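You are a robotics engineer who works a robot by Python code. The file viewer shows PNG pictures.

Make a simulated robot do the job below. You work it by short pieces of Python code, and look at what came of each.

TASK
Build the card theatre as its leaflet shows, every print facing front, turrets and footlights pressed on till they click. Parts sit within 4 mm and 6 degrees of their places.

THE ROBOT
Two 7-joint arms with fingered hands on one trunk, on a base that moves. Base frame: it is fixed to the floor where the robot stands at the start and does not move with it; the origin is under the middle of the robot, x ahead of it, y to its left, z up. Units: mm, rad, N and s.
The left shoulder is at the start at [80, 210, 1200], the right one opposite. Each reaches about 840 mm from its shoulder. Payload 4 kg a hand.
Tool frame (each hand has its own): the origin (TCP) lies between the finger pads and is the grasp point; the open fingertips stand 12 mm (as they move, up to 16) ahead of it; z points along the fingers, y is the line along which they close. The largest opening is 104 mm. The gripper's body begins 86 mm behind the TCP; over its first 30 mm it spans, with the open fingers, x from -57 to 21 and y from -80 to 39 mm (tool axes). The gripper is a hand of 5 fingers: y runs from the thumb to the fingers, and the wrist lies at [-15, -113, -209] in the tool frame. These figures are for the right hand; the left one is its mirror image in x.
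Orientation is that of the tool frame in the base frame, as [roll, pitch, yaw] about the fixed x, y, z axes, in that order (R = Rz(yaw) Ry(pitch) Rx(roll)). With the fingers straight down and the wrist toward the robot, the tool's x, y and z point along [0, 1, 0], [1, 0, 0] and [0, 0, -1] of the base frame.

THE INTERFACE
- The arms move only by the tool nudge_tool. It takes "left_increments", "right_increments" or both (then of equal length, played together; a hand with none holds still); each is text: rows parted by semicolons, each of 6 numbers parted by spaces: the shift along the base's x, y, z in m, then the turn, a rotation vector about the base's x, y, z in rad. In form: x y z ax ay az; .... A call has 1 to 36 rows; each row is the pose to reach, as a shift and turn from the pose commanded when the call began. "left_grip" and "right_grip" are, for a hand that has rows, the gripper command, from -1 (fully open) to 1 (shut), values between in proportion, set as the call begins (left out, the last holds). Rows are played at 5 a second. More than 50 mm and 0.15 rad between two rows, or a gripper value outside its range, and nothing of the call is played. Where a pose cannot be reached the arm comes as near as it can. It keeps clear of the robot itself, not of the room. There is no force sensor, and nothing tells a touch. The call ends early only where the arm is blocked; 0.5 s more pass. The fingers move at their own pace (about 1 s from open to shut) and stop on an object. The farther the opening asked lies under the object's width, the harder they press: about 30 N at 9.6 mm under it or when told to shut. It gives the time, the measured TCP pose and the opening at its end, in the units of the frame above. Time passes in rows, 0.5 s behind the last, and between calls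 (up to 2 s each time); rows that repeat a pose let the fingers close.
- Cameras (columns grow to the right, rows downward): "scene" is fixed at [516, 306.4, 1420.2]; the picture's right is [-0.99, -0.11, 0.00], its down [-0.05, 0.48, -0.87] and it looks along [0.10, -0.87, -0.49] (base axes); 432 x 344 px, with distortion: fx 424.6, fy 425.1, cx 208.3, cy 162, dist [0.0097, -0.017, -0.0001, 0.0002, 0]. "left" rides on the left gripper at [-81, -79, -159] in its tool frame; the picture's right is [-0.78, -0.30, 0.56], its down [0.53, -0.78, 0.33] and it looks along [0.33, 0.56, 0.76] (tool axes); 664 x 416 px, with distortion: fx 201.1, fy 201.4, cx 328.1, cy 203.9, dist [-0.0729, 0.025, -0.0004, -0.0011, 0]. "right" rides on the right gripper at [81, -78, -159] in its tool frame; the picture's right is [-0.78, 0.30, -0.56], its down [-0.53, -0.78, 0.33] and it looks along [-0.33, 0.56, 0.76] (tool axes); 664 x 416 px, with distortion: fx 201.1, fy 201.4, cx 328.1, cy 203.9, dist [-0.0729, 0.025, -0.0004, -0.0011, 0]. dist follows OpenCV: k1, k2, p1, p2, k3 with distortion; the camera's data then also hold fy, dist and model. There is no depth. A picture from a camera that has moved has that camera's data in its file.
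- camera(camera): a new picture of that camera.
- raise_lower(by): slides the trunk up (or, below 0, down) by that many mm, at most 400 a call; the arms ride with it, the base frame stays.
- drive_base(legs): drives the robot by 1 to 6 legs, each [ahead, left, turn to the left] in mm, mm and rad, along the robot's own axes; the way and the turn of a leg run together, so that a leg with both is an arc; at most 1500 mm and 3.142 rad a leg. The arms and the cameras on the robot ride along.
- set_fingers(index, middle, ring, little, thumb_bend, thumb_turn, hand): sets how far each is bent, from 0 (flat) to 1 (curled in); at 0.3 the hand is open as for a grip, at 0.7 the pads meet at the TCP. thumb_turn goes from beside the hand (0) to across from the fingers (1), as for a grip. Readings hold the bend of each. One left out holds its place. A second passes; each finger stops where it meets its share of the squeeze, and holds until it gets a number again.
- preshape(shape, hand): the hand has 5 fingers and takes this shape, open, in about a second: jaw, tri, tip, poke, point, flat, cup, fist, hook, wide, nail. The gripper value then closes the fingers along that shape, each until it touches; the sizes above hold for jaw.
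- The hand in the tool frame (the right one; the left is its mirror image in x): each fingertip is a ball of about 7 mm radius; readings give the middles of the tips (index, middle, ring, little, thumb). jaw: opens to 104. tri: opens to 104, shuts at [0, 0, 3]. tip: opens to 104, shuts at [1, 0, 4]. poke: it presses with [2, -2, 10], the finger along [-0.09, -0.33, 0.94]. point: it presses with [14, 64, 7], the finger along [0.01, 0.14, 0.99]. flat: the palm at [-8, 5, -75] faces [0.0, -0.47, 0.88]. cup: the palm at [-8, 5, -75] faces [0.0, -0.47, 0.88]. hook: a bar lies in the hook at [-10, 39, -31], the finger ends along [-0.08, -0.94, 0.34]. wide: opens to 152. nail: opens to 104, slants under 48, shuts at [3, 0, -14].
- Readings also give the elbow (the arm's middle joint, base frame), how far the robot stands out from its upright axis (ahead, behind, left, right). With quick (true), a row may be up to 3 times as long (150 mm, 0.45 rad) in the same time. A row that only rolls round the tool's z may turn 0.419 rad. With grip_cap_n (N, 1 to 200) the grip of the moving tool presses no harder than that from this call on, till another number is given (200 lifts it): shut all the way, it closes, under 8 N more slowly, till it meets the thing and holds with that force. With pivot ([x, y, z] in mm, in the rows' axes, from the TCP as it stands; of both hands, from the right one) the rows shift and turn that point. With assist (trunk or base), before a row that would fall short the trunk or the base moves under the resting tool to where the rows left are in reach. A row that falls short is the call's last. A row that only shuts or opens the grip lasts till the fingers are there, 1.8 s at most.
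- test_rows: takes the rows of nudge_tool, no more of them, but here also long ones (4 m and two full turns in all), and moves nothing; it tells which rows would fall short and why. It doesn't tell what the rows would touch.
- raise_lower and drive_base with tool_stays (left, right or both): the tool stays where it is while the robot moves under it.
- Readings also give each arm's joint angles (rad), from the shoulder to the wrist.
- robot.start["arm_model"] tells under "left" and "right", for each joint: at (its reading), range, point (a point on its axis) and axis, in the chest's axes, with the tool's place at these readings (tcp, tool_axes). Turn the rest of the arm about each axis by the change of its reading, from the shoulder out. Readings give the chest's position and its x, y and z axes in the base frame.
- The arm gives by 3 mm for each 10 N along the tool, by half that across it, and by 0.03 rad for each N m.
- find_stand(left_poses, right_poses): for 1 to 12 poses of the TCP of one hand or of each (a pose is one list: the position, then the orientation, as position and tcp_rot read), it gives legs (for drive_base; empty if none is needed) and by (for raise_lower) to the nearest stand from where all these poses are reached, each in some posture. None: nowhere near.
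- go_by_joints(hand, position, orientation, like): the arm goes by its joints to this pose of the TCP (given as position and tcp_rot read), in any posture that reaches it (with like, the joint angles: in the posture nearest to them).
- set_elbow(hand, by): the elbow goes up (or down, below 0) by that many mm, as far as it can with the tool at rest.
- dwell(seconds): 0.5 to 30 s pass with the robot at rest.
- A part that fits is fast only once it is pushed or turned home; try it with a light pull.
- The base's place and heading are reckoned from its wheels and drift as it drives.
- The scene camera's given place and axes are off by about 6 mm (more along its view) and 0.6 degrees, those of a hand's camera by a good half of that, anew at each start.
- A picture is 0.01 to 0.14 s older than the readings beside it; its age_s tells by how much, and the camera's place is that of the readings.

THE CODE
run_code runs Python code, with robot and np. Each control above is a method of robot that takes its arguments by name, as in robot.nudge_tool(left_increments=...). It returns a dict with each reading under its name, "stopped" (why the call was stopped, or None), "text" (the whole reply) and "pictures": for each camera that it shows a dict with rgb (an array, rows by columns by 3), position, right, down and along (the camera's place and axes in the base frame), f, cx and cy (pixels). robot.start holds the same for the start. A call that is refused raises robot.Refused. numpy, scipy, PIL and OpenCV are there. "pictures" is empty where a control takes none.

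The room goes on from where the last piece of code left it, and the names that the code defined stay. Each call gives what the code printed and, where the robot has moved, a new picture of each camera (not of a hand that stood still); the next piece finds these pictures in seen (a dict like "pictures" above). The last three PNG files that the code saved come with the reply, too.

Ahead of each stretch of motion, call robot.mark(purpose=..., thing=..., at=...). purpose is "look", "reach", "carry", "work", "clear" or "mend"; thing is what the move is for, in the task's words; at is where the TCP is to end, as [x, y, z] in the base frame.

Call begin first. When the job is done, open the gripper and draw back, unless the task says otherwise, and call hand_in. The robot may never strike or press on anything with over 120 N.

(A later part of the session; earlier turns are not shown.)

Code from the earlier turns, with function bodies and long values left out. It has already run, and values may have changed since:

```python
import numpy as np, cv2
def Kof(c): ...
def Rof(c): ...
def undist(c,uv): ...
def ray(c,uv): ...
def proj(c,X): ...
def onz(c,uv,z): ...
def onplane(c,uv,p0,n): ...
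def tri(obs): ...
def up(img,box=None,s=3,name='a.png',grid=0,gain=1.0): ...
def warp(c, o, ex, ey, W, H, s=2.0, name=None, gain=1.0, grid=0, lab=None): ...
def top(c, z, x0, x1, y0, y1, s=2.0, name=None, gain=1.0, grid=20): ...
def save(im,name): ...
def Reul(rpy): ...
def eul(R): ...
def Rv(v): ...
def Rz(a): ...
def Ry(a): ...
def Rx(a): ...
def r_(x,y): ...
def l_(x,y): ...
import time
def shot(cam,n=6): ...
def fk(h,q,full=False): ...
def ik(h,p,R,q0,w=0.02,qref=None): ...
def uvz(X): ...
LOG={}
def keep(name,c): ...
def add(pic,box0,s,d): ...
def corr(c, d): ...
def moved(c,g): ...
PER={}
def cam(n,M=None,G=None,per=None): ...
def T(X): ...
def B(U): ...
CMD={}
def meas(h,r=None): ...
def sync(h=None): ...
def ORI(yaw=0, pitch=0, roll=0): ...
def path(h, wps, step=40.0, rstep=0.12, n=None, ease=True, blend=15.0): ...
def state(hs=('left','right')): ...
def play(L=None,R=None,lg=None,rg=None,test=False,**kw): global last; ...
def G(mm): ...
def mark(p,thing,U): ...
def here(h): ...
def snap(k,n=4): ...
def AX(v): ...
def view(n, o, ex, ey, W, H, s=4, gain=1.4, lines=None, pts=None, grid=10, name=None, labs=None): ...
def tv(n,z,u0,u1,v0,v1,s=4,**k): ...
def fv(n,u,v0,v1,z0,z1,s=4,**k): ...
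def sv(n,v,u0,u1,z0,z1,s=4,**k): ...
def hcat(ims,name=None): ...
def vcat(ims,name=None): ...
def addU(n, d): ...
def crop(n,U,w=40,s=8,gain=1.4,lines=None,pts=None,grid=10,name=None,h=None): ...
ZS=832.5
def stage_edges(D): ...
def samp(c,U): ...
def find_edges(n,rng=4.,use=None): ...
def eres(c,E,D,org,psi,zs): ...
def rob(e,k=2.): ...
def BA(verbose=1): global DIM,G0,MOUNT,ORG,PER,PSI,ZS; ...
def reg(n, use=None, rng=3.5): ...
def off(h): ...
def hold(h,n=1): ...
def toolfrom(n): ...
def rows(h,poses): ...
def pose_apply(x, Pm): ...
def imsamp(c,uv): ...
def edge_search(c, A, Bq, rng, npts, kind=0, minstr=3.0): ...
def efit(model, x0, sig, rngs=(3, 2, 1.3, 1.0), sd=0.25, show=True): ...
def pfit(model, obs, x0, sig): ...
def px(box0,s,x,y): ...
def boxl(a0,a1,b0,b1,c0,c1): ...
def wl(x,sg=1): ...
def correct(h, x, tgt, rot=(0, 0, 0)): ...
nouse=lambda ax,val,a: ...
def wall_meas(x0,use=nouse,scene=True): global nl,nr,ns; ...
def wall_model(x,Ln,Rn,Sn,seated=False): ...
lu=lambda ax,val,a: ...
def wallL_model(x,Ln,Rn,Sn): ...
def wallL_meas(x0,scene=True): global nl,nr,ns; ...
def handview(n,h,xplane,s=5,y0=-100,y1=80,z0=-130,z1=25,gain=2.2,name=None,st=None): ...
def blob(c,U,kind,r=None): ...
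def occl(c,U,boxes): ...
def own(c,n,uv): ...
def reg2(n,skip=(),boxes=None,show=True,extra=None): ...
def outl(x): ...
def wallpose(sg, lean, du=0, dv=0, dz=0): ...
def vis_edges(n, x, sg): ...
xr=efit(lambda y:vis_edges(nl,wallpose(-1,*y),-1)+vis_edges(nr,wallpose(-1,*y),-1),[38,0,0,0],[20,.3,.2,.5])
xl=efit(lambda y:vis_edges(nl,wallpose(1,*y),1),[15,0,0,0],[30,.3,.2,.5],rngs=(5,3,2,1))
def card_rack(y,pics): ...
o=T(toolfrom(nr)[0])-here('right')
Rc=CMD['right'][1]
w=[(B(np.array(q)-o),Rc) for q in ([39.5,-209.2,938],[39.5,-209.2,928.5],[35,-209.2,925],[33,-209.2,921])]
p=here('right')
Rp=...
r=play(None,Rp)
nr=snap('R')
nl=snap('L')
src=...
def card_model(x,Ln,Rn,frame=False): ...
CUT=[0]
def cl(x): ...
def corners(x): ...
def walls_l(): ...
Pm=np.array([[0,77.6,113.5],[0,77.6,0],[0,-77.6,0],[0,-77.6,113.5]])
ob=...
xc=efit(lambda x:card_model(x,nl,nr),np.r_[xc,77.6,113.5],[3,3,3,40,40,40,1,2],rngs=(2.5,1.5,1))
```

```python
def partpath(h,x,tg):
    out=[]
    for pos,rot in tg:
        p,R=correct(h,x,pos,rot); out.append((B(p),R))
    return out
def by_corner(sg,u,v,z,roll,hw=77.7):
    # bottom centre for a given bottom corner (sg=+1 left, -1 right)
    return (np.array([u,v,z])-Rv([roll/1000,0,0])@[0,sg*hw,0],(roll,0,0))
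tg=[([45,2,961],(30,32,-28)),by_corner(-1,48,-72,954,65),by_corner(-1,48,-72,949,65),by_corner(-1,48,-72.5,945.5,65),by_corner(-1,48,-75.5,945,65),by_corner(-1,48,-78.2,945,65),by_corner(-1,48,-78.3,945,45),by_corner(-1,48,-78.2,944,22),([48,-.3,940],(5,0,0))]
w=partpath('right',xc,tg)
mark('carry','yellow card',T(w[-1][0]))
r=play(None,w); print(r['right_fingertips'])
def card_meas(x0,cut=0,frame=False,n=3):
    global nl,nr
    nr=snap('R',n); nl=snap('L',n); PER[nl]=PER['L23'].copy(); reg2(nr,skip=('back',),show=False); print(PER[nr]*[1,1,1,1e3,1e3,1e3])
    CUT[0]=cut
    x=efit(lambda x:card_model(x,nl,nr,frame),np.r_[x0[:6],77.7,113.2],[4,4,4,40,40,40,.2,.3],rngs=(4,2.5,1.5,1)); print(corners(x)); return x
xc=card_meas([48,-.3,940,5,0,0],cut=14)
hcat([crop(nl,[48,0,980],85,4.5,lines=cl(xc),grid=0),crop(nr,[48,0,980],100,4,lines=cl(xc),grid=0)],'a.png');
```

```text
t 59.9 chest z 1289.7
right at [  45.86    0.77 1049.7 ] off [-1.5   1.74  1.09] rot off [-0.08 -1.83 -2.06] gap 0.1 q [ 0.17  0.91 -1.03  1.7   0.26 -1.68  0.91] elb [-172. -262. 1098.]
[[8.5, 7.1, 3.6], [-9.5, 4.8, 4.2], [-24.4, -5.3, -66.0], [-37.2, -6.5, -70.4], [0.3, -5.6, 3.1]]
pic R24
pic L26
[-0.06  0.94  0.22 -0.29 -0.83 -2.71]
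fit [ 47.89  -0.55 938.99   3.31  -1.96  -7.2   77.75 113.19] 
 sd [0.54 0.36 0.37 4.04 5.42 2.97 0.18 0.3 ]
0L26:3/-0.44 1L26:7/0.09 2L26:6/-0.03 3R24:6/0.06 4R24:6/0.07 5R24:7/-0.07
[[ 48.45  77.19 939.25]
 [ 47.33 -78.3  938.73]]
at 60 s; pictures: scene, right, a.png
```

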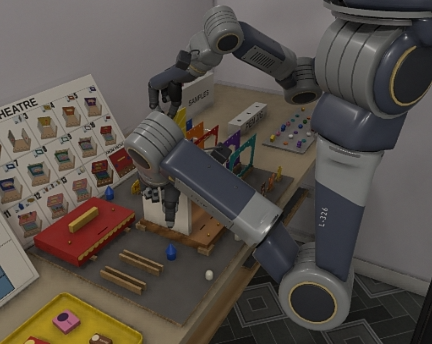

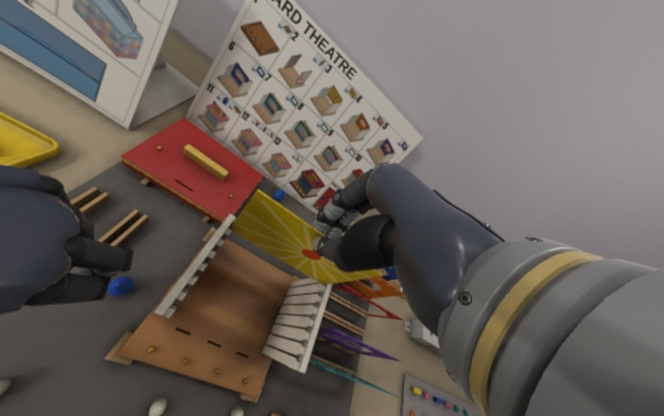

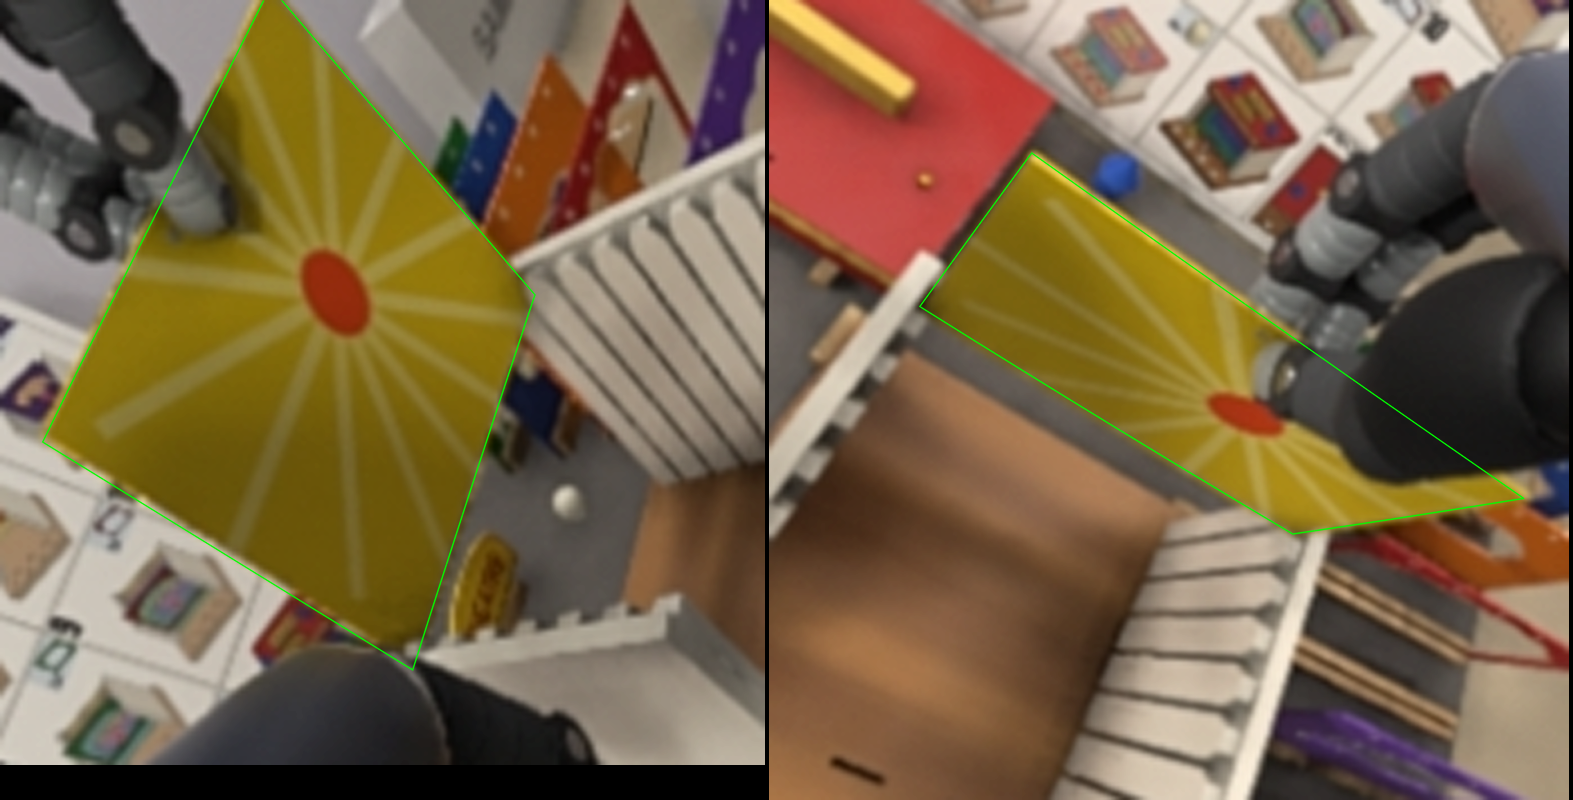

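```python
p,R=correct('right',xc,[48,-.2,833.2],(0,0,0))
mark('carry','yellow card',p)
r=play(None,path('right',[(p,R)],step=24)); print(r['right_fingertips'])
nr=snap('R'); nl=snap('L'); PER[nl]=PER['L23'].copy(); reg2(nr,skip=('back',))
xr=efit(lambda y:vis_edges(nl,wallpose(-1,*y),-1),[5,-.3,0,.5],[20,.3,.2,.5])
xl=efit(lambda y:vis_edges(nl,wallpose(1,*y),1),[-4,0,0,.5],[20,.3,.2,.5])
xc=np.r_[48,-.2,833.2,0,0,0,77.7,113.2]
hcat([crop(nl,[20,0,900],85,4.5,lines=cl(xc),grid=0),crop(nr,[20,0,900],120,3.5,lines=cl(xc),grid=0)],'a.png');
```

```text
t 61.6 chest z 1289.6
right at [ 46.46   0.16 944.4 ] off [-1.22  0.43  1.59] rot off [-1.06  0.95 -0.26] gap 0.1 q [ 0.25  0.7  -1.18  1.59  0.09 -1.4   0.93] elb [-219. -271. 1055.]
[[8.5, 7.1, 3.6], [-9.5, 4.8, 4.2], [-24.4, -5.3, -66.0], [-37.2, -6.5, -70.4], [0.3, -5.6, 3.1]]
pic R25
pic L27
R25 per [ 0.55  1.22 -0.25  0.38  0.08 -2.55] peg1:2/0.1 peg2:2/0.2 peg3:2/0.4 rpegL:2/0.5 rpegR:2/0.0 front:5/0.4 left:1/0.3 right:1/0.1 fs-1:2/0.3 fe-1-1:1/0.2 fe-11:1/0.0 fs0:2/0.2 fe0-1:1/0.1 fe01:1/0.0 fs1:2/0.4 fe1-1:1/0.3 fe11:1/0.1
fit [ 0.97 -0.13 -0.04  0.82] 
 sd [3.33 0.15 0.18 0.22]
0L27:10/-0.04 1L27:8/-0.03 2L27:8/-0.03 3L27:1/0.13 4L27:4/0.15 5L27:4/0.05 6L27:4/-0.08 7L27:4/-0.06 8L27:4/-0.11 9L27:4/-0.11 10L27:4/0.14
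fit [-2.89  0.09 -0.08  0.9 ] 
 sd [2.15 0.2  0.17 0.33]
0L27:8/0.04 1L27:8/0.10 2L27:8/-0.06 3L27:1/-0.08
at 62 s; pictures: scene, right, a.png
```

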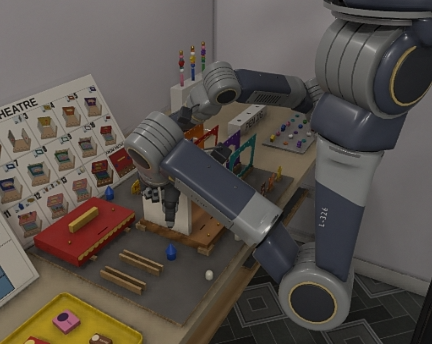

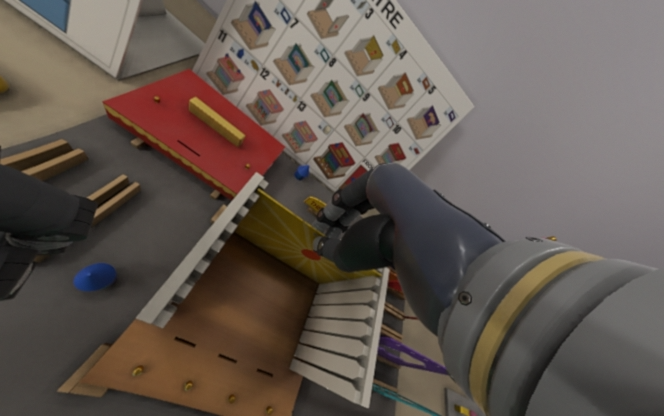

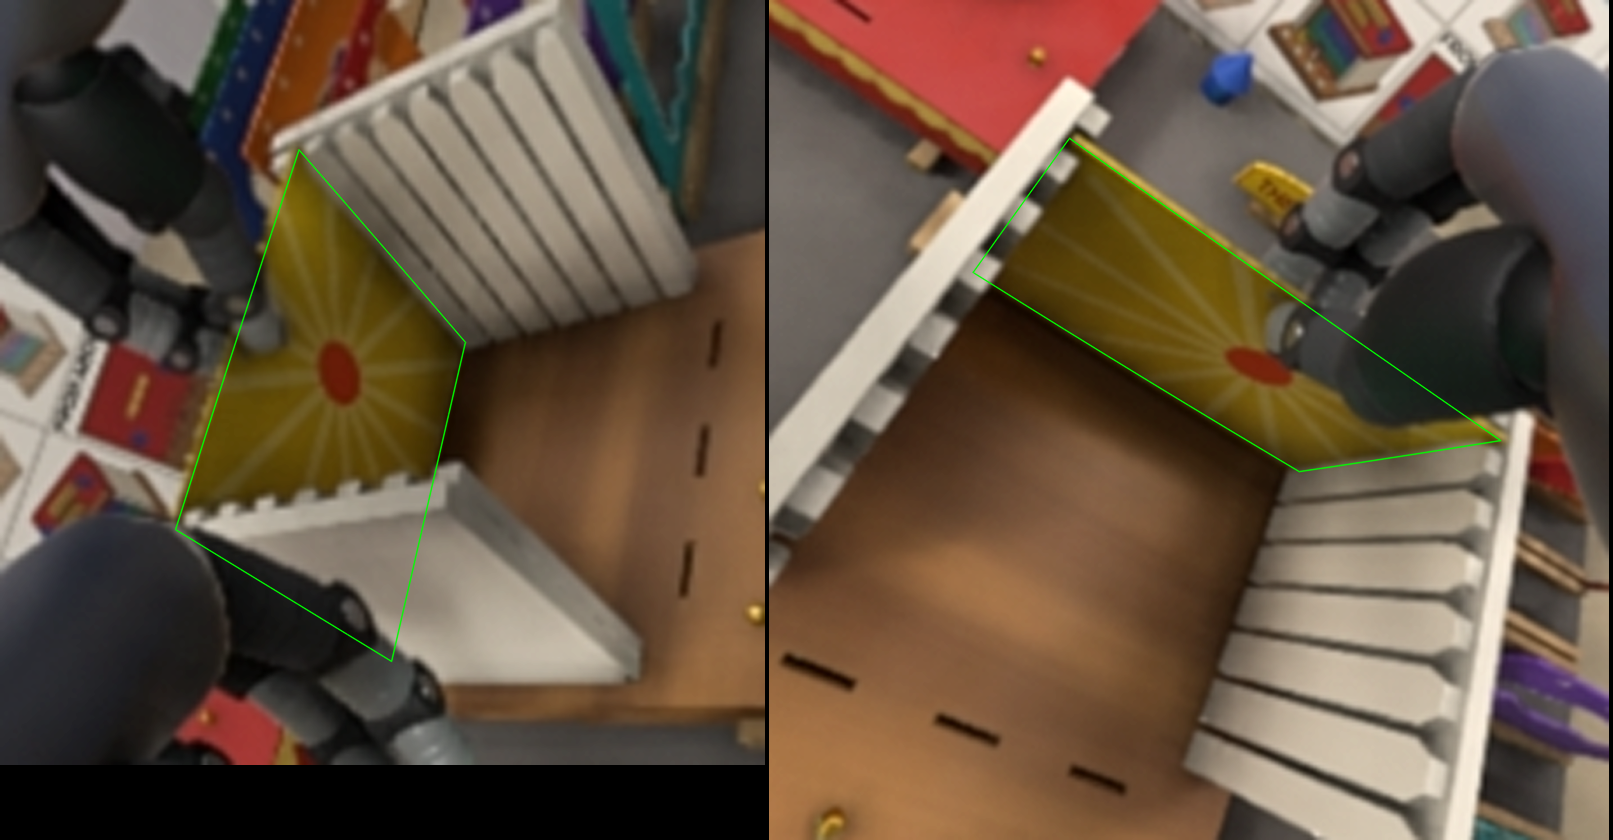

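```python
RACK={'teal':(-42,-47.5),'purple':(-2,1),'red':(78,70.5),'orange':(118,121),'blue':(158,161),'green':(198,191)}
def rack_l(): return [[[ub,-131.6,811],[ut,-131.6,924.5],[ut,-287,924.5],[ub,-287,811]] for ub,ut in RACK.values()]
crop('L25',[80,-200,900],55,8,lines=rack_l(),grid=0,name='a.png');
```

```text
at 62 s; pictures: a.png
```

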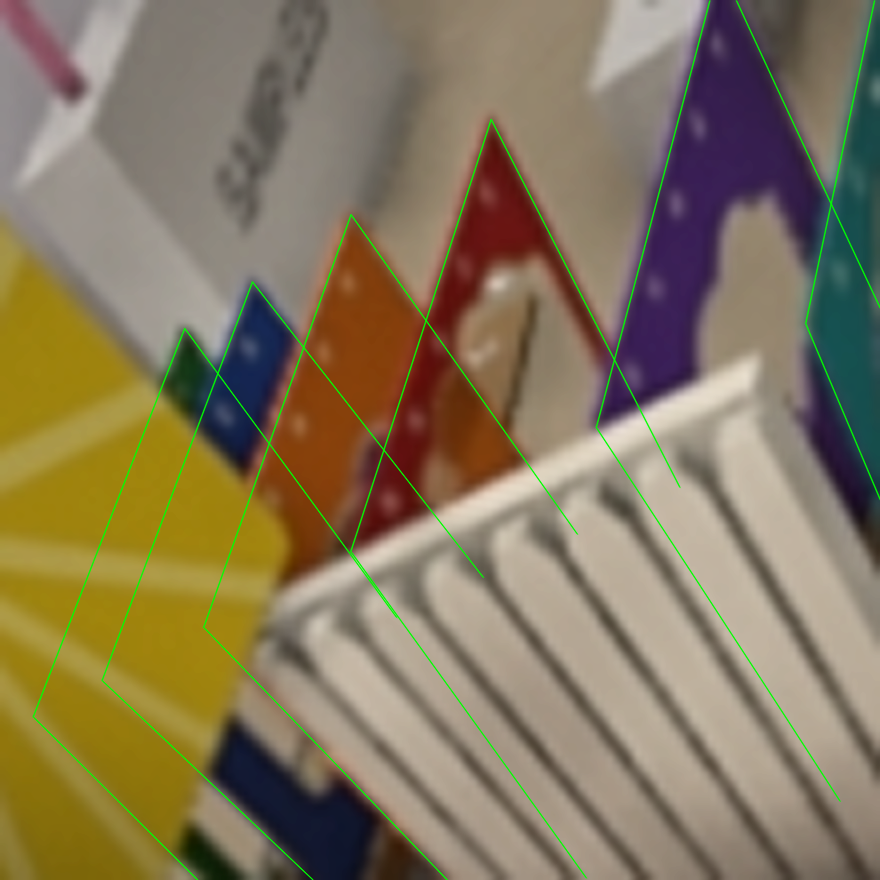

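```python
RO=ORI(2.0,3.0)
def fetch(name,ut,first_up=30):
    p=here('right'); o=np.array([-1.0,1.5,1.6])
    mark('clear',CUR[0]+' card',p+[0,0,first_up])
    w=path('right',[(p+[0,0,first_up],None),(p+[(ut-p[0])*.25,-50,max(first_up,985-p[2])],None),(np.array([ut-1,-195,975])-o,RO),(np.array([ut-.3,-209.3,945])-o,RO),(np.array([ut-.3,-209.3,921])-o,RO)],step=38)
    mark('reach',name+' card',[ut,-209.3,921])
    play(None,w)
    r=play(None,hold('right'),rg=1,grip_cap_n=8); print(r['right_fingertips']); CUR[0]=name
CUR=['yellow']
mark('clear','yellow card',here('right'))
r=play(None,hold('right'),rg=G(14)); print(r['right_fingertips'])
fetch('orange',121)
```

```text
t 63.1 chest z 1289.6
right at [ 46.37   0.12 944.6 ] off [-1.31  0.39  1.79] rot off [-0.    0.02  1.74] gap 13.9 q [ 0.25  0.7  -1.18  1.59  0.09 -1.4   0.93] elb [-220. -272. 1055.]
[[9.5, 14.1, 4.1], [-7.8, 13.9, 4.0], [-24.9, -6.0, -58.6], [-37.2, -7.7, -64.6], [-0.4, -14.7, 3.5]]
t 65.5 chest z 1288.3
right at [ 121.02 -209.81  920.5 ] off [-0.68  0.99  1.1 ] rot off [ 2.12 -3.16  3.47] gap 13.9 q [ 0.75  0.69 -1.1   1.44  0.38 -1.1   0.38] elb [-272. -346. 1051.]
t 66.6 chest z 1288.3
right at [ 120.85 -209.44  920.8 ] off [-0.85  1.36  1.4 ] rot off [ 2.12 -3.16  3.47] gap 0.0 q [ 0.75  0.69 -1.1   1.45  0.38 -1.1   0.38] elb [-272. -346. 1051.]
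[[8.6, 6.2, 3.5], [-8.8, 5.0, 4.4], [-24.8, -7.2, -57.3], [-36.0, -7.6, -62.8], [-0.3, -7.1, 2.8]]
at 67 s; pictures: scene, right
```

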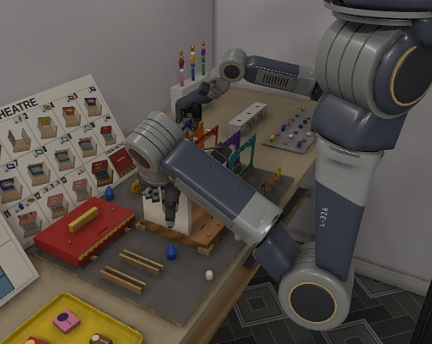

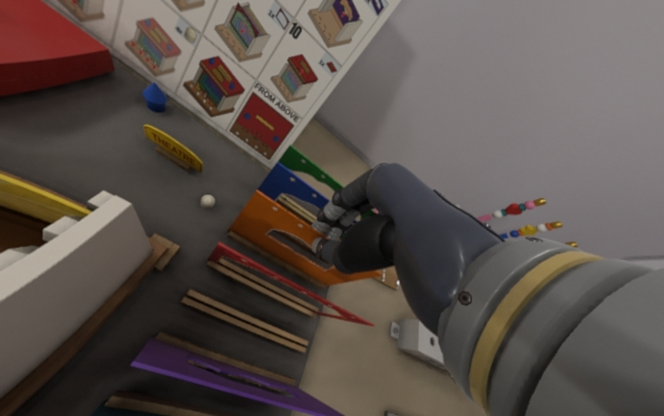

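```python
def bring(ug):
    global xc,nl,nr
    p=here('right'); u0=p[0]
    mark('carry',CUR[0]+' card',[ug,0,1068])
    Rp=path('right',[(p+[0,0,35],None),([u0,-192,1042],None),([u0+(ug-u0)*.15,-168,1073],None),([ug+(u0-ug)*.1,-40,1076],None),([ug,-1.5,1066],None)],step=42)
    r=play(None,Rp); print(r['right_fingertips'])
    nr=snap('R'); nl=snap('L'); PER[nl]=PER['L23'].copy(); PER[nr]=PER['R24'].copy(); reg2(nr,skip=('back',))
    xc=np.r_[ug,0,957.5,0,0,0,77.7,113.2]
    hcat([crop(nl,[ug,0,1000],90,4.2,lines=cl(xc),grid=20),crop(nr,[ug,0,1000],105,3.8,lines=cl(xc),grid=20)],'a.png')
bring(32)
```

```text
t 69.1 chest z 1290.9
right at [  30.66   -0.78 1067.5 ] off [-1.34  0.72  1.5 ] rot off [-3.09  2.66 -1.53] gap 0.0 q [ 0.18  0.98 -1.07  1.75  0.33 -1.76  0.98] elb [-161. -269. 1113.]
[[8.6, 6.2, 3.5], [-7.6, 4.1, 4.1], [-24.5, -3.9, -65.8], [-37.3, -4.5, -70.2], [-0.3, -7.1, 2.8]]
pic R26
pic L28
R26 per [ 0.31  0.61  0.12 -0.02  0.16 -2.43] fl2:2/0.6 fl3:2/0.3 peg1:2/0.0 peg2:2/0.1 peg3:2/0.1 peg4:2/0.1 rpegL:2/0.3 rpegR:2/0.2 front:8/0.1 left:5/0.2 right:1/0.2 fs-1:2/0.1 fe-1-1:1/0.5 fe-11:1/0.1 fs0:2/0.0 fe0-1:1/0.1 fe01:1/0.1 fs1:2/0.1 fe1-1:1/0.2 fe11:1/0.1
at 69 s; pictures: scene, right, a.png
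```

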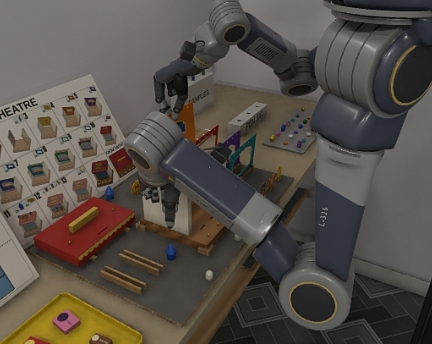

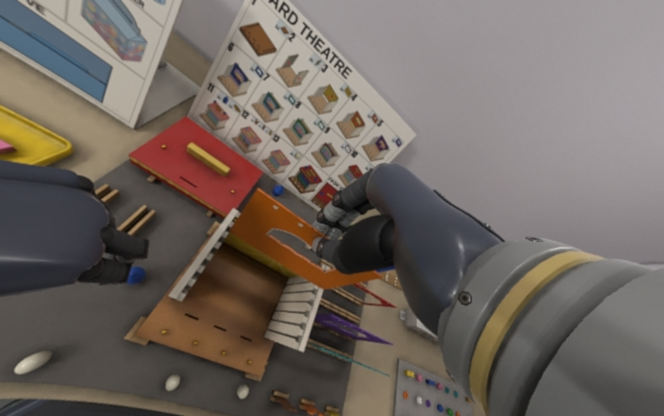

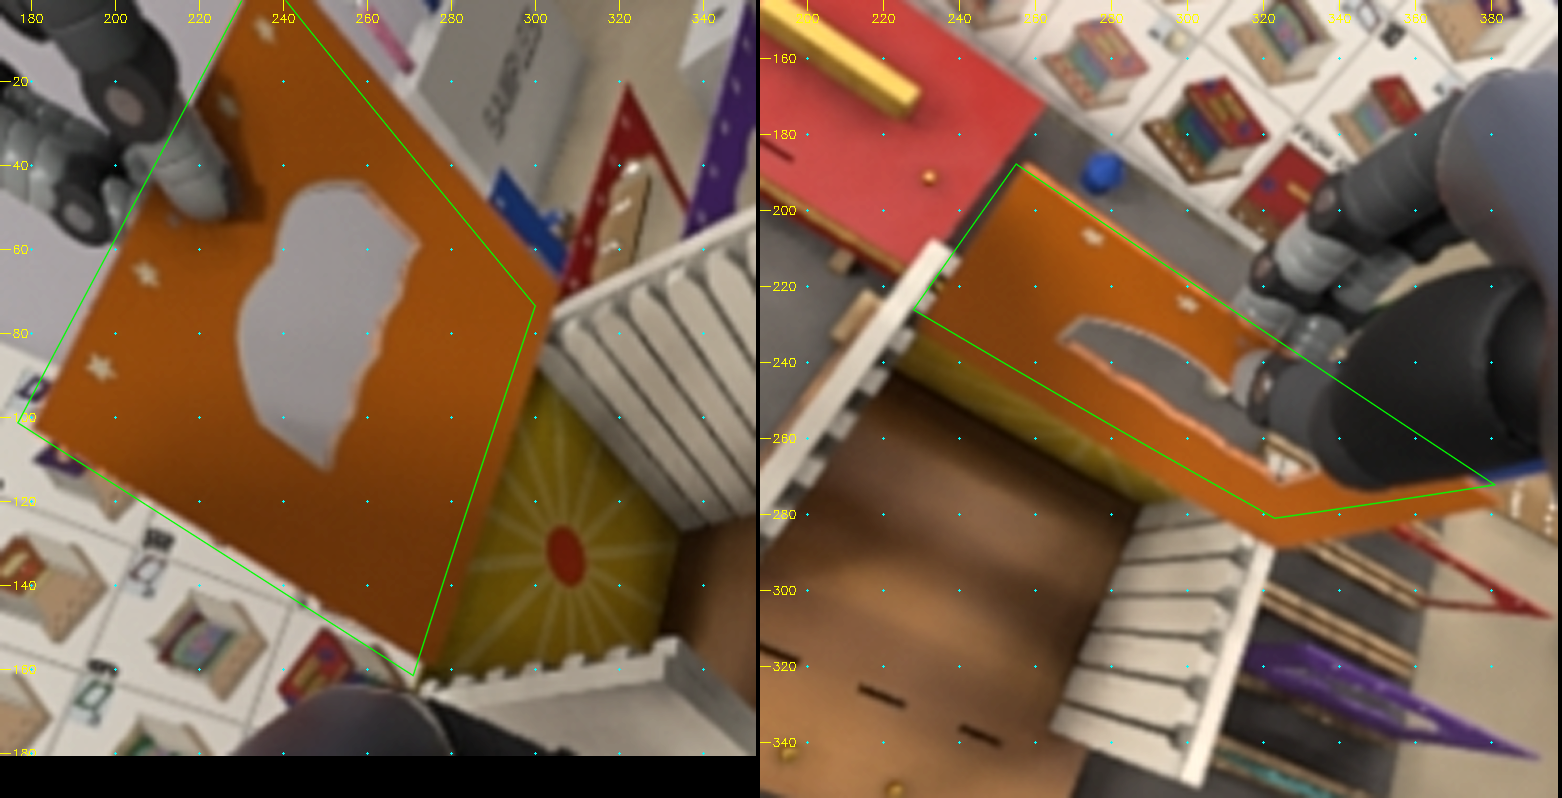

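```python
src=r'''
from scipy.optimize import minimize
def chroma(im):
    im=np.asarray(im,np.float32)+4; return im/im.sum(-1,keepdims=True)
def coarse(x0,frame=False,sig=(8,4,3,40,80,80)):
    x0=np.array(x0,float); maps={}
    for n in(nl,nr):
        c=cam(n); pts=pose_apply(x0,[[-1,v,z] for v in(30,40,50,60,68) for z in(102,106)])
        col=np.median(chroma(samp(c,pts[None])[0]),0)
        m=np.exp(-(np.linalg.norm(chroma(c['f32'])-col,axis=2)/(0.45*np.linalg.norm(col-1/3)))**4).astype(np.float32)
        maps[n]=(c,m)
    x=x0.copy(); sig=np.array(sig,float)
    for s_ in(5,2.5,1.2):
        bl={n:cv2.GaussianBlur(m,(0,0),s_) for n,(c,m) in maps.items()}
        def f(y):
            xx=x0.copy(); xx[:6]+=y*sig; tot=0; CUT[0]=0; cen=B(pose_apply(xx,[0,0,60]))
            for n,A,Bq,k,kind in card_model(xx,nl,nr,frame):
                c=maps[n][0]; P_=proj(c,B(A+(Bq-A)*np.linspace(0,1,k+2)[:,None])); tg=P_[-1]-P_[0]; nn=np.array([-tg[1],tg[0]])/np.linalg.norm(tg)
                if nn@(proj(c,cen)-P_.mean(0))<0: nn=-nn
                q=np.stack([P_+nn*s_*.9,P_-nn*s_*.9]).astype(np.float32); v=cv2.remap(bl[n],q[...,0],q[...,1],cv2.INTER_LINEAR,borderMode=cv2.BORDER_REPLICATE)
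                tot+=(v[0]-v[1]).sum()
            return -tot+.15*(y@y)
        s=minimize(f,(x[:6]-x0[:6])/sig,method='Powell',options=dict(xtol=.02,ftol=1e-3)); x[:6]=x0[:6]+s.x*sig
    return x
def card_fit(x0,frame=False,do_coarse=True):
    x=coarse(x0,frame) if do_coarse else np.array(x0); print('coarse',x[:6]); CUT[0]=0
    x=efit(lambda x:card_model(x,nl,nr,frame),np.r_[x[:6],77.7,113.2],[3,3,3,40,40,40,.3,.3],rngs=(2,1.3,1)); print(corners(x))
    hcat([crop(nl,[x[0],0,1000],90,4.2,lines=cl(x),grid=0),crop(nr,[x[0],0,1000],105,3.8,lines=cl(x),grid=0)],'a.png')
    return x
'''
open('c2.py','w').write(src); exec(src)
t=time.time(); xc=card_fit(xc); print(time.time()-t)
xr=efit(lambda y:vis_edges(nl,wallpose(-1,*y),-1),[1,-.3,0,.7],[20,.3,.2,.5])
xl=efit(lambda y:vis_edges(nl,wallpose(1,*y),1),[-3,0,0,.7],[20,.3,.2,.5])
```

```text
coarse [ 24.84  -3.7  955.68 -13.72  55.3  -35.38]
fit [ 25.26  -4.25 955.33 -18.24  54.8  -43.04  78.02 114.14] 
 sd [0.15 0.18 0.18 2.26 1.9  2.28 0.18 0.19]
0L28:8/-0.30 1L28:7/-0.02 2L28:6/0.08 3R26:6/0.12 4R26:7/0.21 5R26:7/-0.10 6L28:10/-0.22 7R26:9/0.19
[[ 28.57  73.69 953.82]
 [ 21.94 -82.18 956.85]]
4.2979736328125
fit [ 1.95 -0.94 -0.09  0.07] 
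 sd [3.37 0.15 0.18 0.23]
0L28:8/0.04 1L28:7/0.07 2L28:8/-0.02 3L28:1/0.12 4L28:4/0.11 5L28:4/-0.02 6L28:4/-0.08 7L28:4/-0.12 8L28:4/-0.11 9L28:4/-0.03 10L28:4/0.22
fit [-5.53 -0.64 -0.16 -0.08] 
 sd [2.16 0.2  0.17 0.33]
0L28:8/0.09 1L28:8/0.10 2L28:8/-0.03 3L28:1/-0.04
at 69 s; pictures: a.png
```

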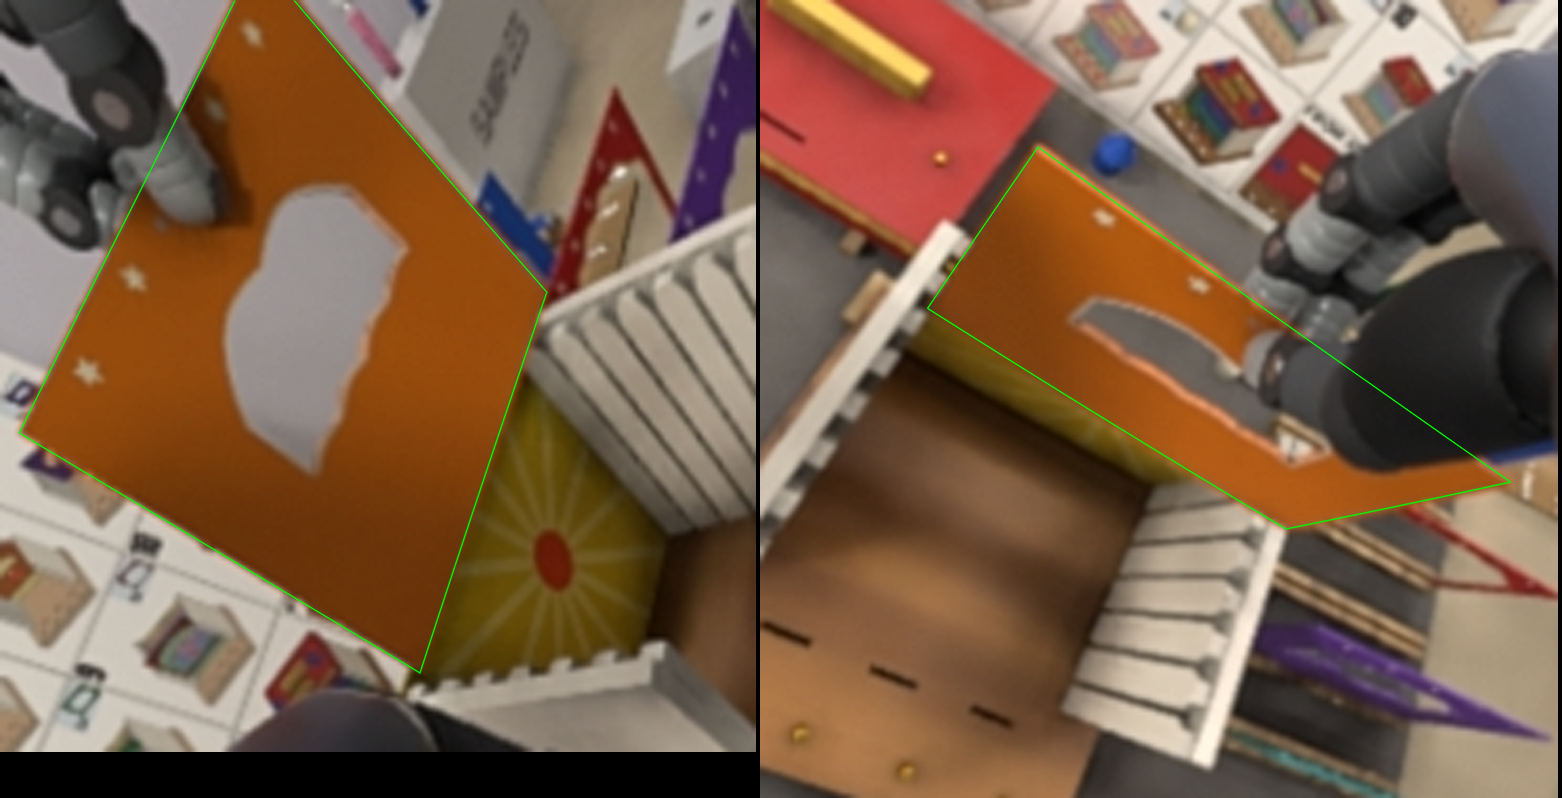

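```python
reg2(nl,skip=('back',)); xc=card_fit(xc,do_coarse=False)
def enter(ug,x):
    zc=max(corners(x)[:,2].mean(),957)
    tg=[(np.array([(ug+x[0])/2,(x[1]+2)/2,zc+1]),(np.array(x[3:6])+[45,0,0])/2),by_corner(-1,ug,-75,953,45),by_corner(-1,ug,-75.5,948.5,45),by_corner(-1,ug,-77,946,45),by_corner(-1,ug,-79,945.5,40),by_corner(-1,ug,-79,944,20),([ug,-.5,940],(3,0,0)),([ug,-.2,934],(0,0,0))]
    w=partpath('right',x,tg)
    mark('carry',CUR[0]+' card',T(w[-1][0]))
    r=play(None,w); print(r['right_fingertips'])
def card_meas(x0,cut=0,frame=False,n=3):
    global nl,nr
    pl,pr=PER[nl],PER[nr]
    nr=snap('R',n); nl=snap('L',n); PER[nl]=pl.copy(); PER[nr]=pr.copy(); reg2(nr,skip=('back',),show=False); reg2(nl,skip=('back',),show=False)
    CUT[0]=cut
    x=efit(lambda x:card_model(x,nl,nr,frame),np.r_[x0[:6],77.8,113.7],[4,4,4,40,40,40,.2,.3],rngs=(4,2.5,1.5,1)); print(corners(x))
    hcat([crop(nl,[x[0],0,970],90,4.2,lines=cl(x),grid=0),crop(nr,[x[0],0,980],105,3.8,lines=cl(x),grid=0)],'a.png')
    return x
enter(32,xc)
xc=card_meas([32,-.2,934,0,0,0],cut=20)
```

```text
L28 per [-0.08 -0.75 -0.02  1.9   0.14  0.01] fl1:2/0.2 fl2:2/0.3 fl3:2/0.2 peg1:2/0.1 peg2:2/0.2 peg3:2/0.1 peg4:2/0.1 front:8/0.1 left:2/0.3 right:1/0.2 fs-1:2/0.2 fe-1-1:1/0.2 fe-11:1/0.1 fs0:2/0.1 fe0-1:1/0.2 fe01:1/0.1 fs1:2/0.0 fe1-1:1/0.1 fe11:1/0.1
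coarse [ 25.26  -4.25 955.33 -18.24  54.8  -43.04]
fit [ 25.03  -3.76 956.74 -22.29  50.95 -44.14  77.56 114.01] 
 sd [0.14 0.17 0.17 2.06 1.78 2.15 0.17 0.19]
0L28:8/-0.07 1L28:7/0.11 2L28:6/0.13 3R26:6/-0.03 4R26:7/0.04 5R26:7/-0.17 6L28:10/-0.15 7R26:8/0.10
[[ 28.41  73.71 954.92]
 [ 21.66 -81.23 958.55]]
t 71.0 chest z 1291.4
right at [  32.64    1.42 1045.2 ] off [-0.6   1.71  1.76] rot off [-0.65  3.86 -1.11] gap 0.0 q [ 0.24  0.9  -1.14  1.78  0.26 -1.64  0.97] elb [-177. -280. 1097.]
[[8.6, 6.2, 3.5], [-7.6, 4.1, 4.1], [-24.5, -3.9, -65.8], [-37.3, -4.5, -70.2], [-0.3, -7.1, 2.8]]
pic R27
pic L29
fit [ 30.93   0.34 934.67   5.26  10.12  11.41  77.78 113.7 ] 
 sd [0.44 0.29 0.35 2.85 4.31 2.38 0.19 0.3 ]
0L29:8/0.03 1L29:7/0.02 2L29:6/0.05 3R27:6/-0.05 4R27:7/0.00 5R27:7/-0.04
[[ 30.05  78.12 935.08]
 [ 31.82 -77.44 934.25]]
at 71 s; pictures: scene, right, a.png
```

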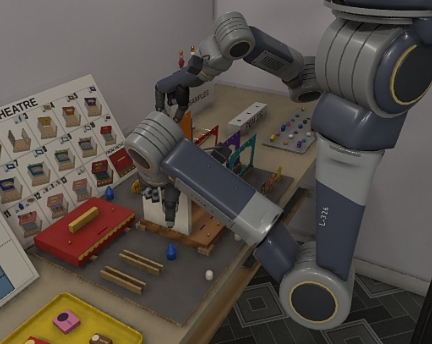

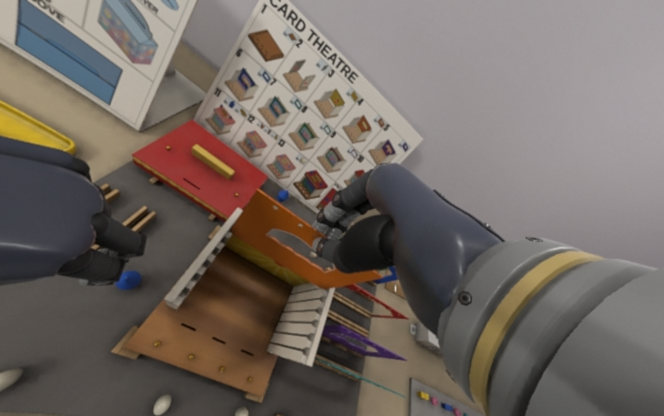

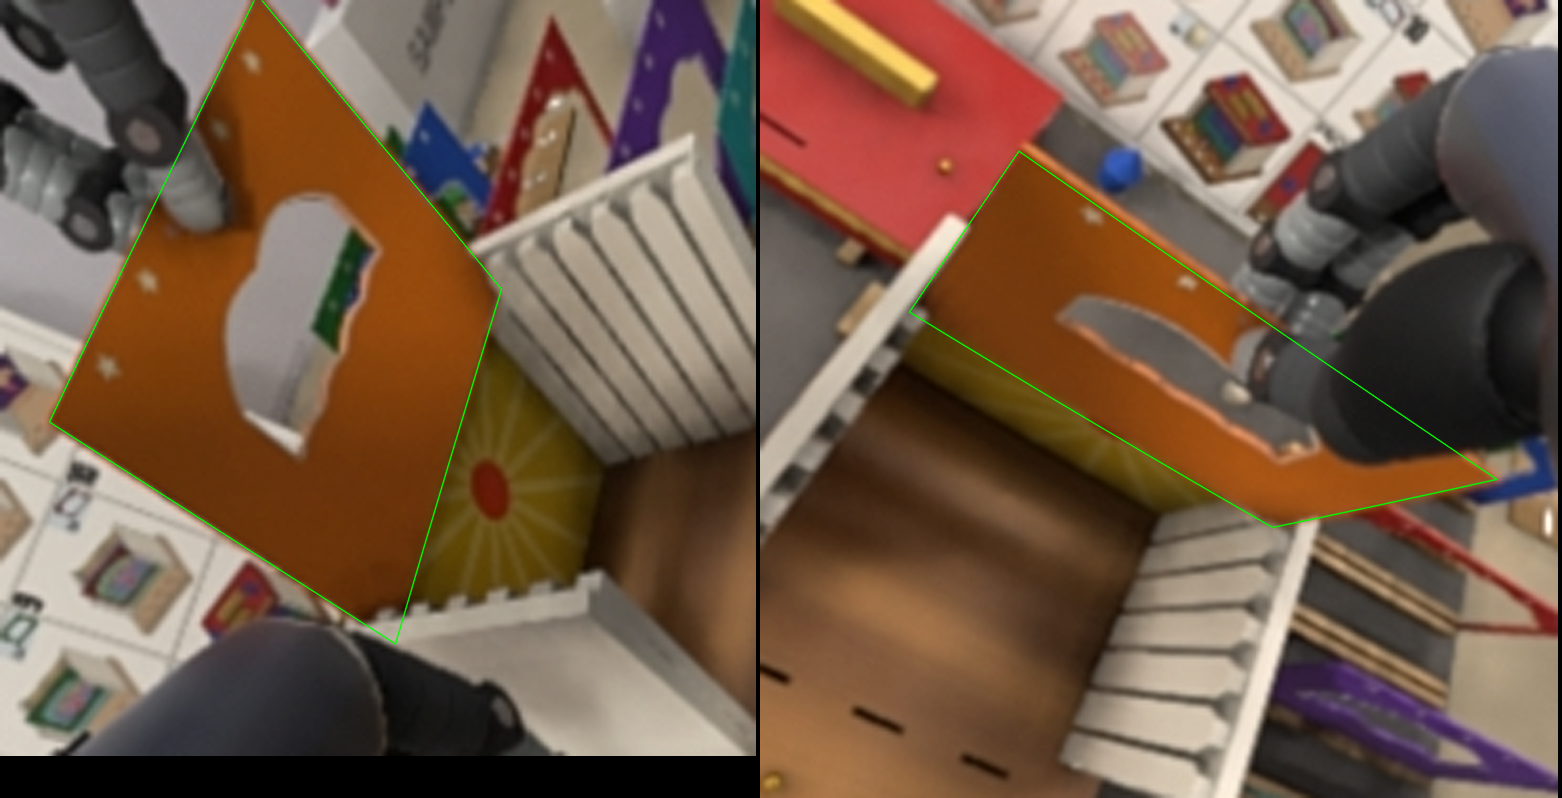

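```python
def slide(ug,x):
    ztcp=T(toolfrom(nr)[0])[2]
    p,R=correct('right',x,[ug,-.2,x[2]-(ztcp-957.8)],(0,0,0))
    mark('carry',CUR[0]+' card',p)
    play(None,path('right',[(p,R)],step=24))
    mark('clear',CUR[0]+' card',p)
    r=play(None,hold('right'),rg=G(8)); print(r['right_fingertips'])
def seated(ug):
    global nl,nr
    pl,pr=PER[nl],PER[nr]
    nr=snap('R',3); nl=snap('L',3); PER[nl]=pl.copy(); PER[nr]=pr.copy(); reg2(nr,skip=('back',),show=False); reg2(nl,skip=('back',),show=False)
    x=np.r_[ug,0,ZS,0,0,0,77.7,113.7]
    hcat([crop(nl,[ug,0,900],85,4.5,lines=cl(x),grid=0),crop(nr,[ug,0,900],120,3.5,lines=cl(x),grid=0)],'a.png')
slide(32,xc); seated(32)
```

```text
t 72.5 chest z 1291.3
right at [ 30.68   0.65 958.  ] off [-2.52  0.92  1.43] rot off [-0.8   6.57  1.16] gap 0.0 q [ 0.33  0.73 -1.31  1.69  0.09 -1.42  1.03] elb [-215. -291. 1066.]
t 74.0 chest z 1291.3
right at [ 30.89   0.42 957.5 ] off [-2.31  0.68  0.93] rot off [-1.73  5.5   0.14] gap 7.5 q [ 0.33  0.73 -1.31  1.68  0.09 -1.42  1.03] elb [-213. -291. 1062.]
[[7.6, 11.3, 4.2], [-8.4, 11.0, 4.2], [-25.8, -7.9, -57.0], [-37.0, -7.9, -63.0], [0.9, -12.1, 3.2]]
pic R28
pic L30
at 74 s; pictures: scene, right, a.png
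```

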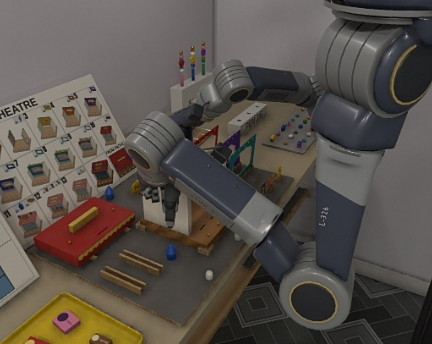

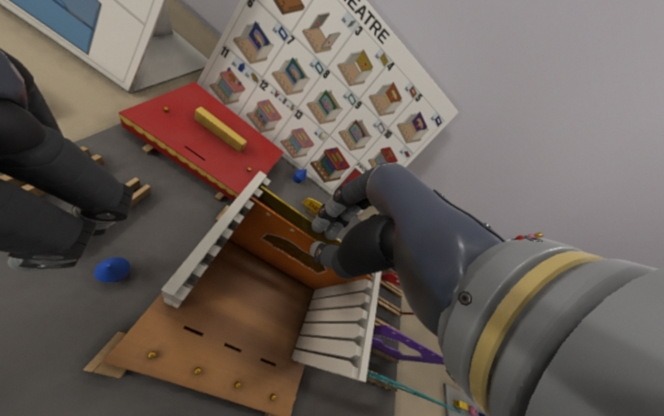

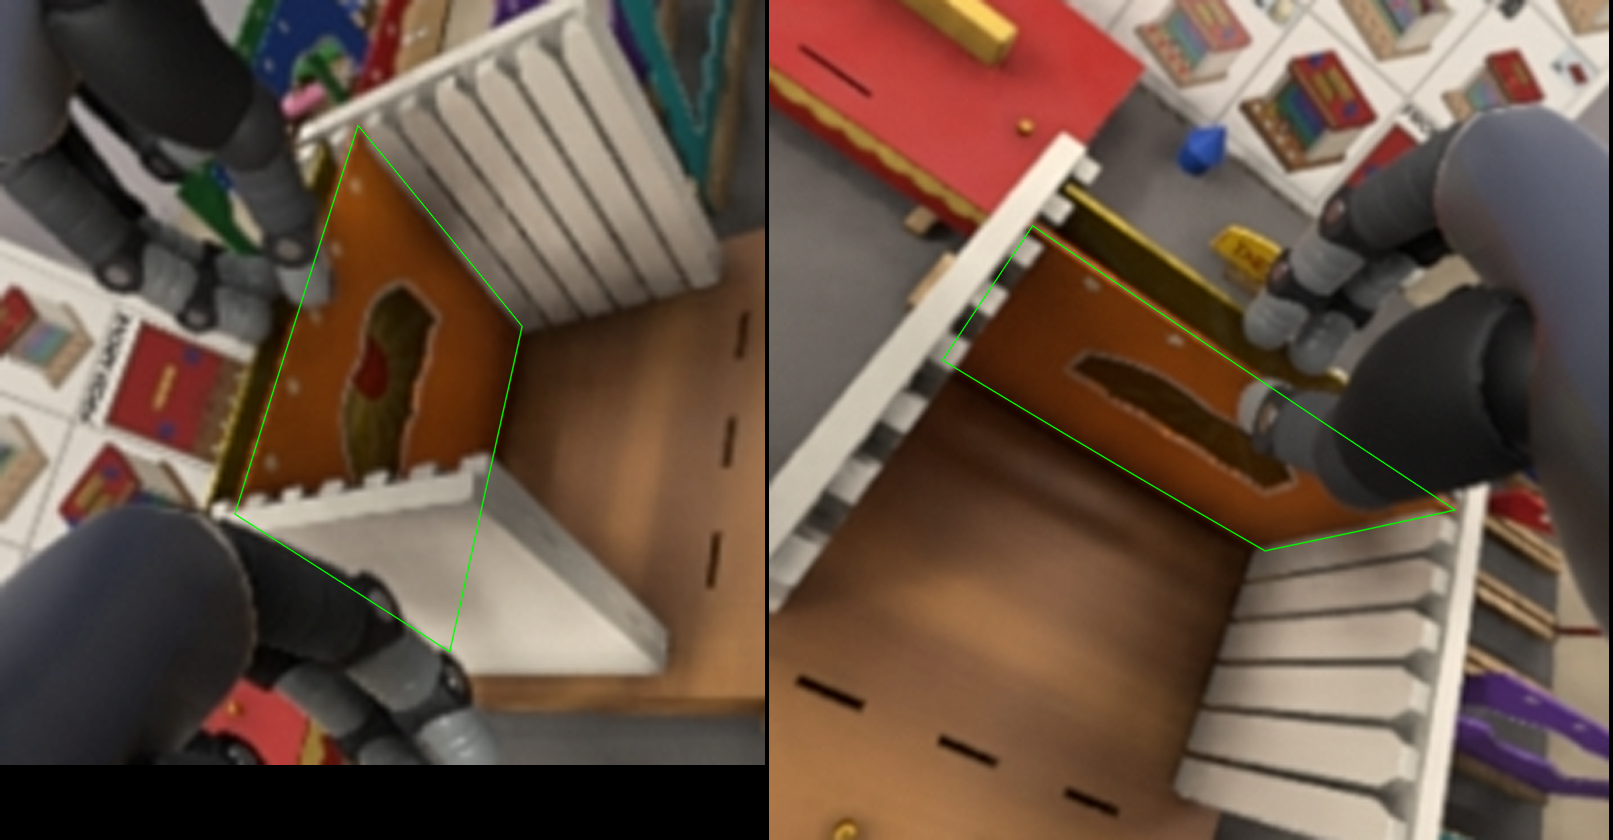

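```python
def fetch(name,ut,ori=None,slant=0):
    ori=RO if ori is None else ori
    p=here('right'); o=np.array([-1.0,1.3,1.5]); vc=-209.3
    tail=[(np.array([ut-.3,vc,921])-o,ori)] if not slant else [(np.array([ut-.3,vc,928.5])-o,ori),(np.array([ut-slant*.7,vc,925])-o,ori),(np.array([ut-slant,vc,921])-o,ori)]
    w=path('right',[(p+[0,-4,14],None),(p+[(ut-p[0])*.25,-55,985-p[2]],None),(np.array([ut-1,-195,975])-o,ori),(np.array([ut-.3,vc,945])-o,ori)]+tail,step=38)
    mark('reach',name+' card',[ut-slant,vc,921])
    play(None,w,rg=G(14))
    r=play(None,hold('right'),rg=1,grip_cap_n=8); print(r['right_fingertips']); CUR[0]=name
def bring(ug,ori,frame=False):
    global xc,nl,nr
    p=here('right'); u0=p[0]
    mark('carry',CUR[0]+' card',[ug,0,1068])
    Rp=path('right',[(p+[0,0,35],None),([u0,-192,1042],None),([u0+(ug-u0)*.15,-168,1073],None),([ug+(u0-ug)*.1,-40,1076],ori),([ug+1.5,0,1067],None)],step=42)
    r=play(None,Rp); print(r['right_fingertips'])
    pl=PER[nl]; nr=snap('R'); nl=snap('L'); PER[nl]=pl.copy(); PER[nr]=PER['R26'].copy(); reg2(nr,skip=('back',)); reg2(nl,skip=('back',))
    xc=card_fit(np.r_[ug,0,957.5,0,0,0,77.7,113.2],frame)
fetch('purple',1); bring(16,ORI(4,5.5))
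```

```text
t 76.3 chest z 1290.3
right at [   0.87 -210.92  921.6 ] off [-0.83 -0.32  2.1 ] rot off [-2.13  3.7  -0.53] gap 13.0 q [ 1.32  0.56 -1.62  1.9   0.28 -1.19  0.46] elb [-376. -369. 1038.]
t 77.4 chest z 1290.2
right at [   1.06 -210.84  921.8 ] off [-0.64 -0.24  2.3 ] rot off [-2.13  3.7  -2.53] gap 0.0 q [ 1.31  0.56 -1.62  1.9   0.28 -1.19  0.46] elb [-372. -369. 1038.]
[[9.6, 6.3, 4.5], [-8.6, 5.9, 4.3], [-25.2, -7.0, -57.9], [-35.9, -8.4, -64.3], [0.6, -6.2, 2.7]]
t 79.9 chest z 1289.3
right at [  18.84    0.17 1069.1 ] off [1.34 0.17 2.1 ] rot off [-2.23  3.25 -0.44] gap 0.0 q [ 0.23  1.02 -1.18  1.82  0.36 -1.73  1.06] elb [-154. -285. 1124.]
[[9.5, 4.6, 3.4], [-9.4, 5.0, 4.9], [-24.7, -3.6, -66.2], [-36.6, -5.3, -70.9], [-0.1, -7.4, 2.2]]
pic R29
pic L31
R29 per [ 0.35  0.84 -0.06 -0.44 -0.8  -4.35] fl1:2/0.1 fl2:2/0.6 fl3:2/0.4 peg1:2/0.1 peg2:2/0.1 peg3:2/0.1 peg4:2/0.1 rpegL:2/0.4 rpegR:2/0.3 front:8/0.1 left:3/0.2 right:1/0.1 fs-1:2/0.2 fe-1-1:1/0.2 fe-11:1/0.1 fs0:2/0.0 fe0-1:1/0.2 fe01:1/0.1 fs1:2/0.0 fe1-1:1/0.2 fe11:1/0.2
L31 per [-0.01 -0.86  0.09  1.89  0.19  0.07] fl1:2/0.2 fl2:2/0.3 fl3:2/0.2 peg1:2/0.4 peg2:2/0.2 peg3:2/0.2 peg4:2/0.1 front:8/0.1 left:2/0.4 right:1/0.1 fs-1:2/0.2 fe-1-1:1/0.3 fe-11:1/0.0 fs0:2/0.0 fe0-1:1/0.2 fe01:1/0.1 fs1:2/0.0 fe1-1:1/0.1 fe11:1/0.2
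coarse [ 20.55  -1.44 956.42 -14.53 -16.71  93.43]
fit [ 18.3    0.06 955.94  -9.02  -4.22  91.59  77.68 113.77] 
 sd [0.16 0.19 0.19 2.29 2.13 2.09 0.21 0.21]
0L31:7/0.11 1L31:7/0.07 2L31:6/0.08 3R29:6/-0.32 4R29:6/-0.06 5R29:7/-0.02 6L31:10/-0.16 7R29:9/0.11
[[ 11.19  77.41 955.22]
 [ 25.4  -77.29 956.65]]
at 80 s; pictures: scene, right, a.png
```

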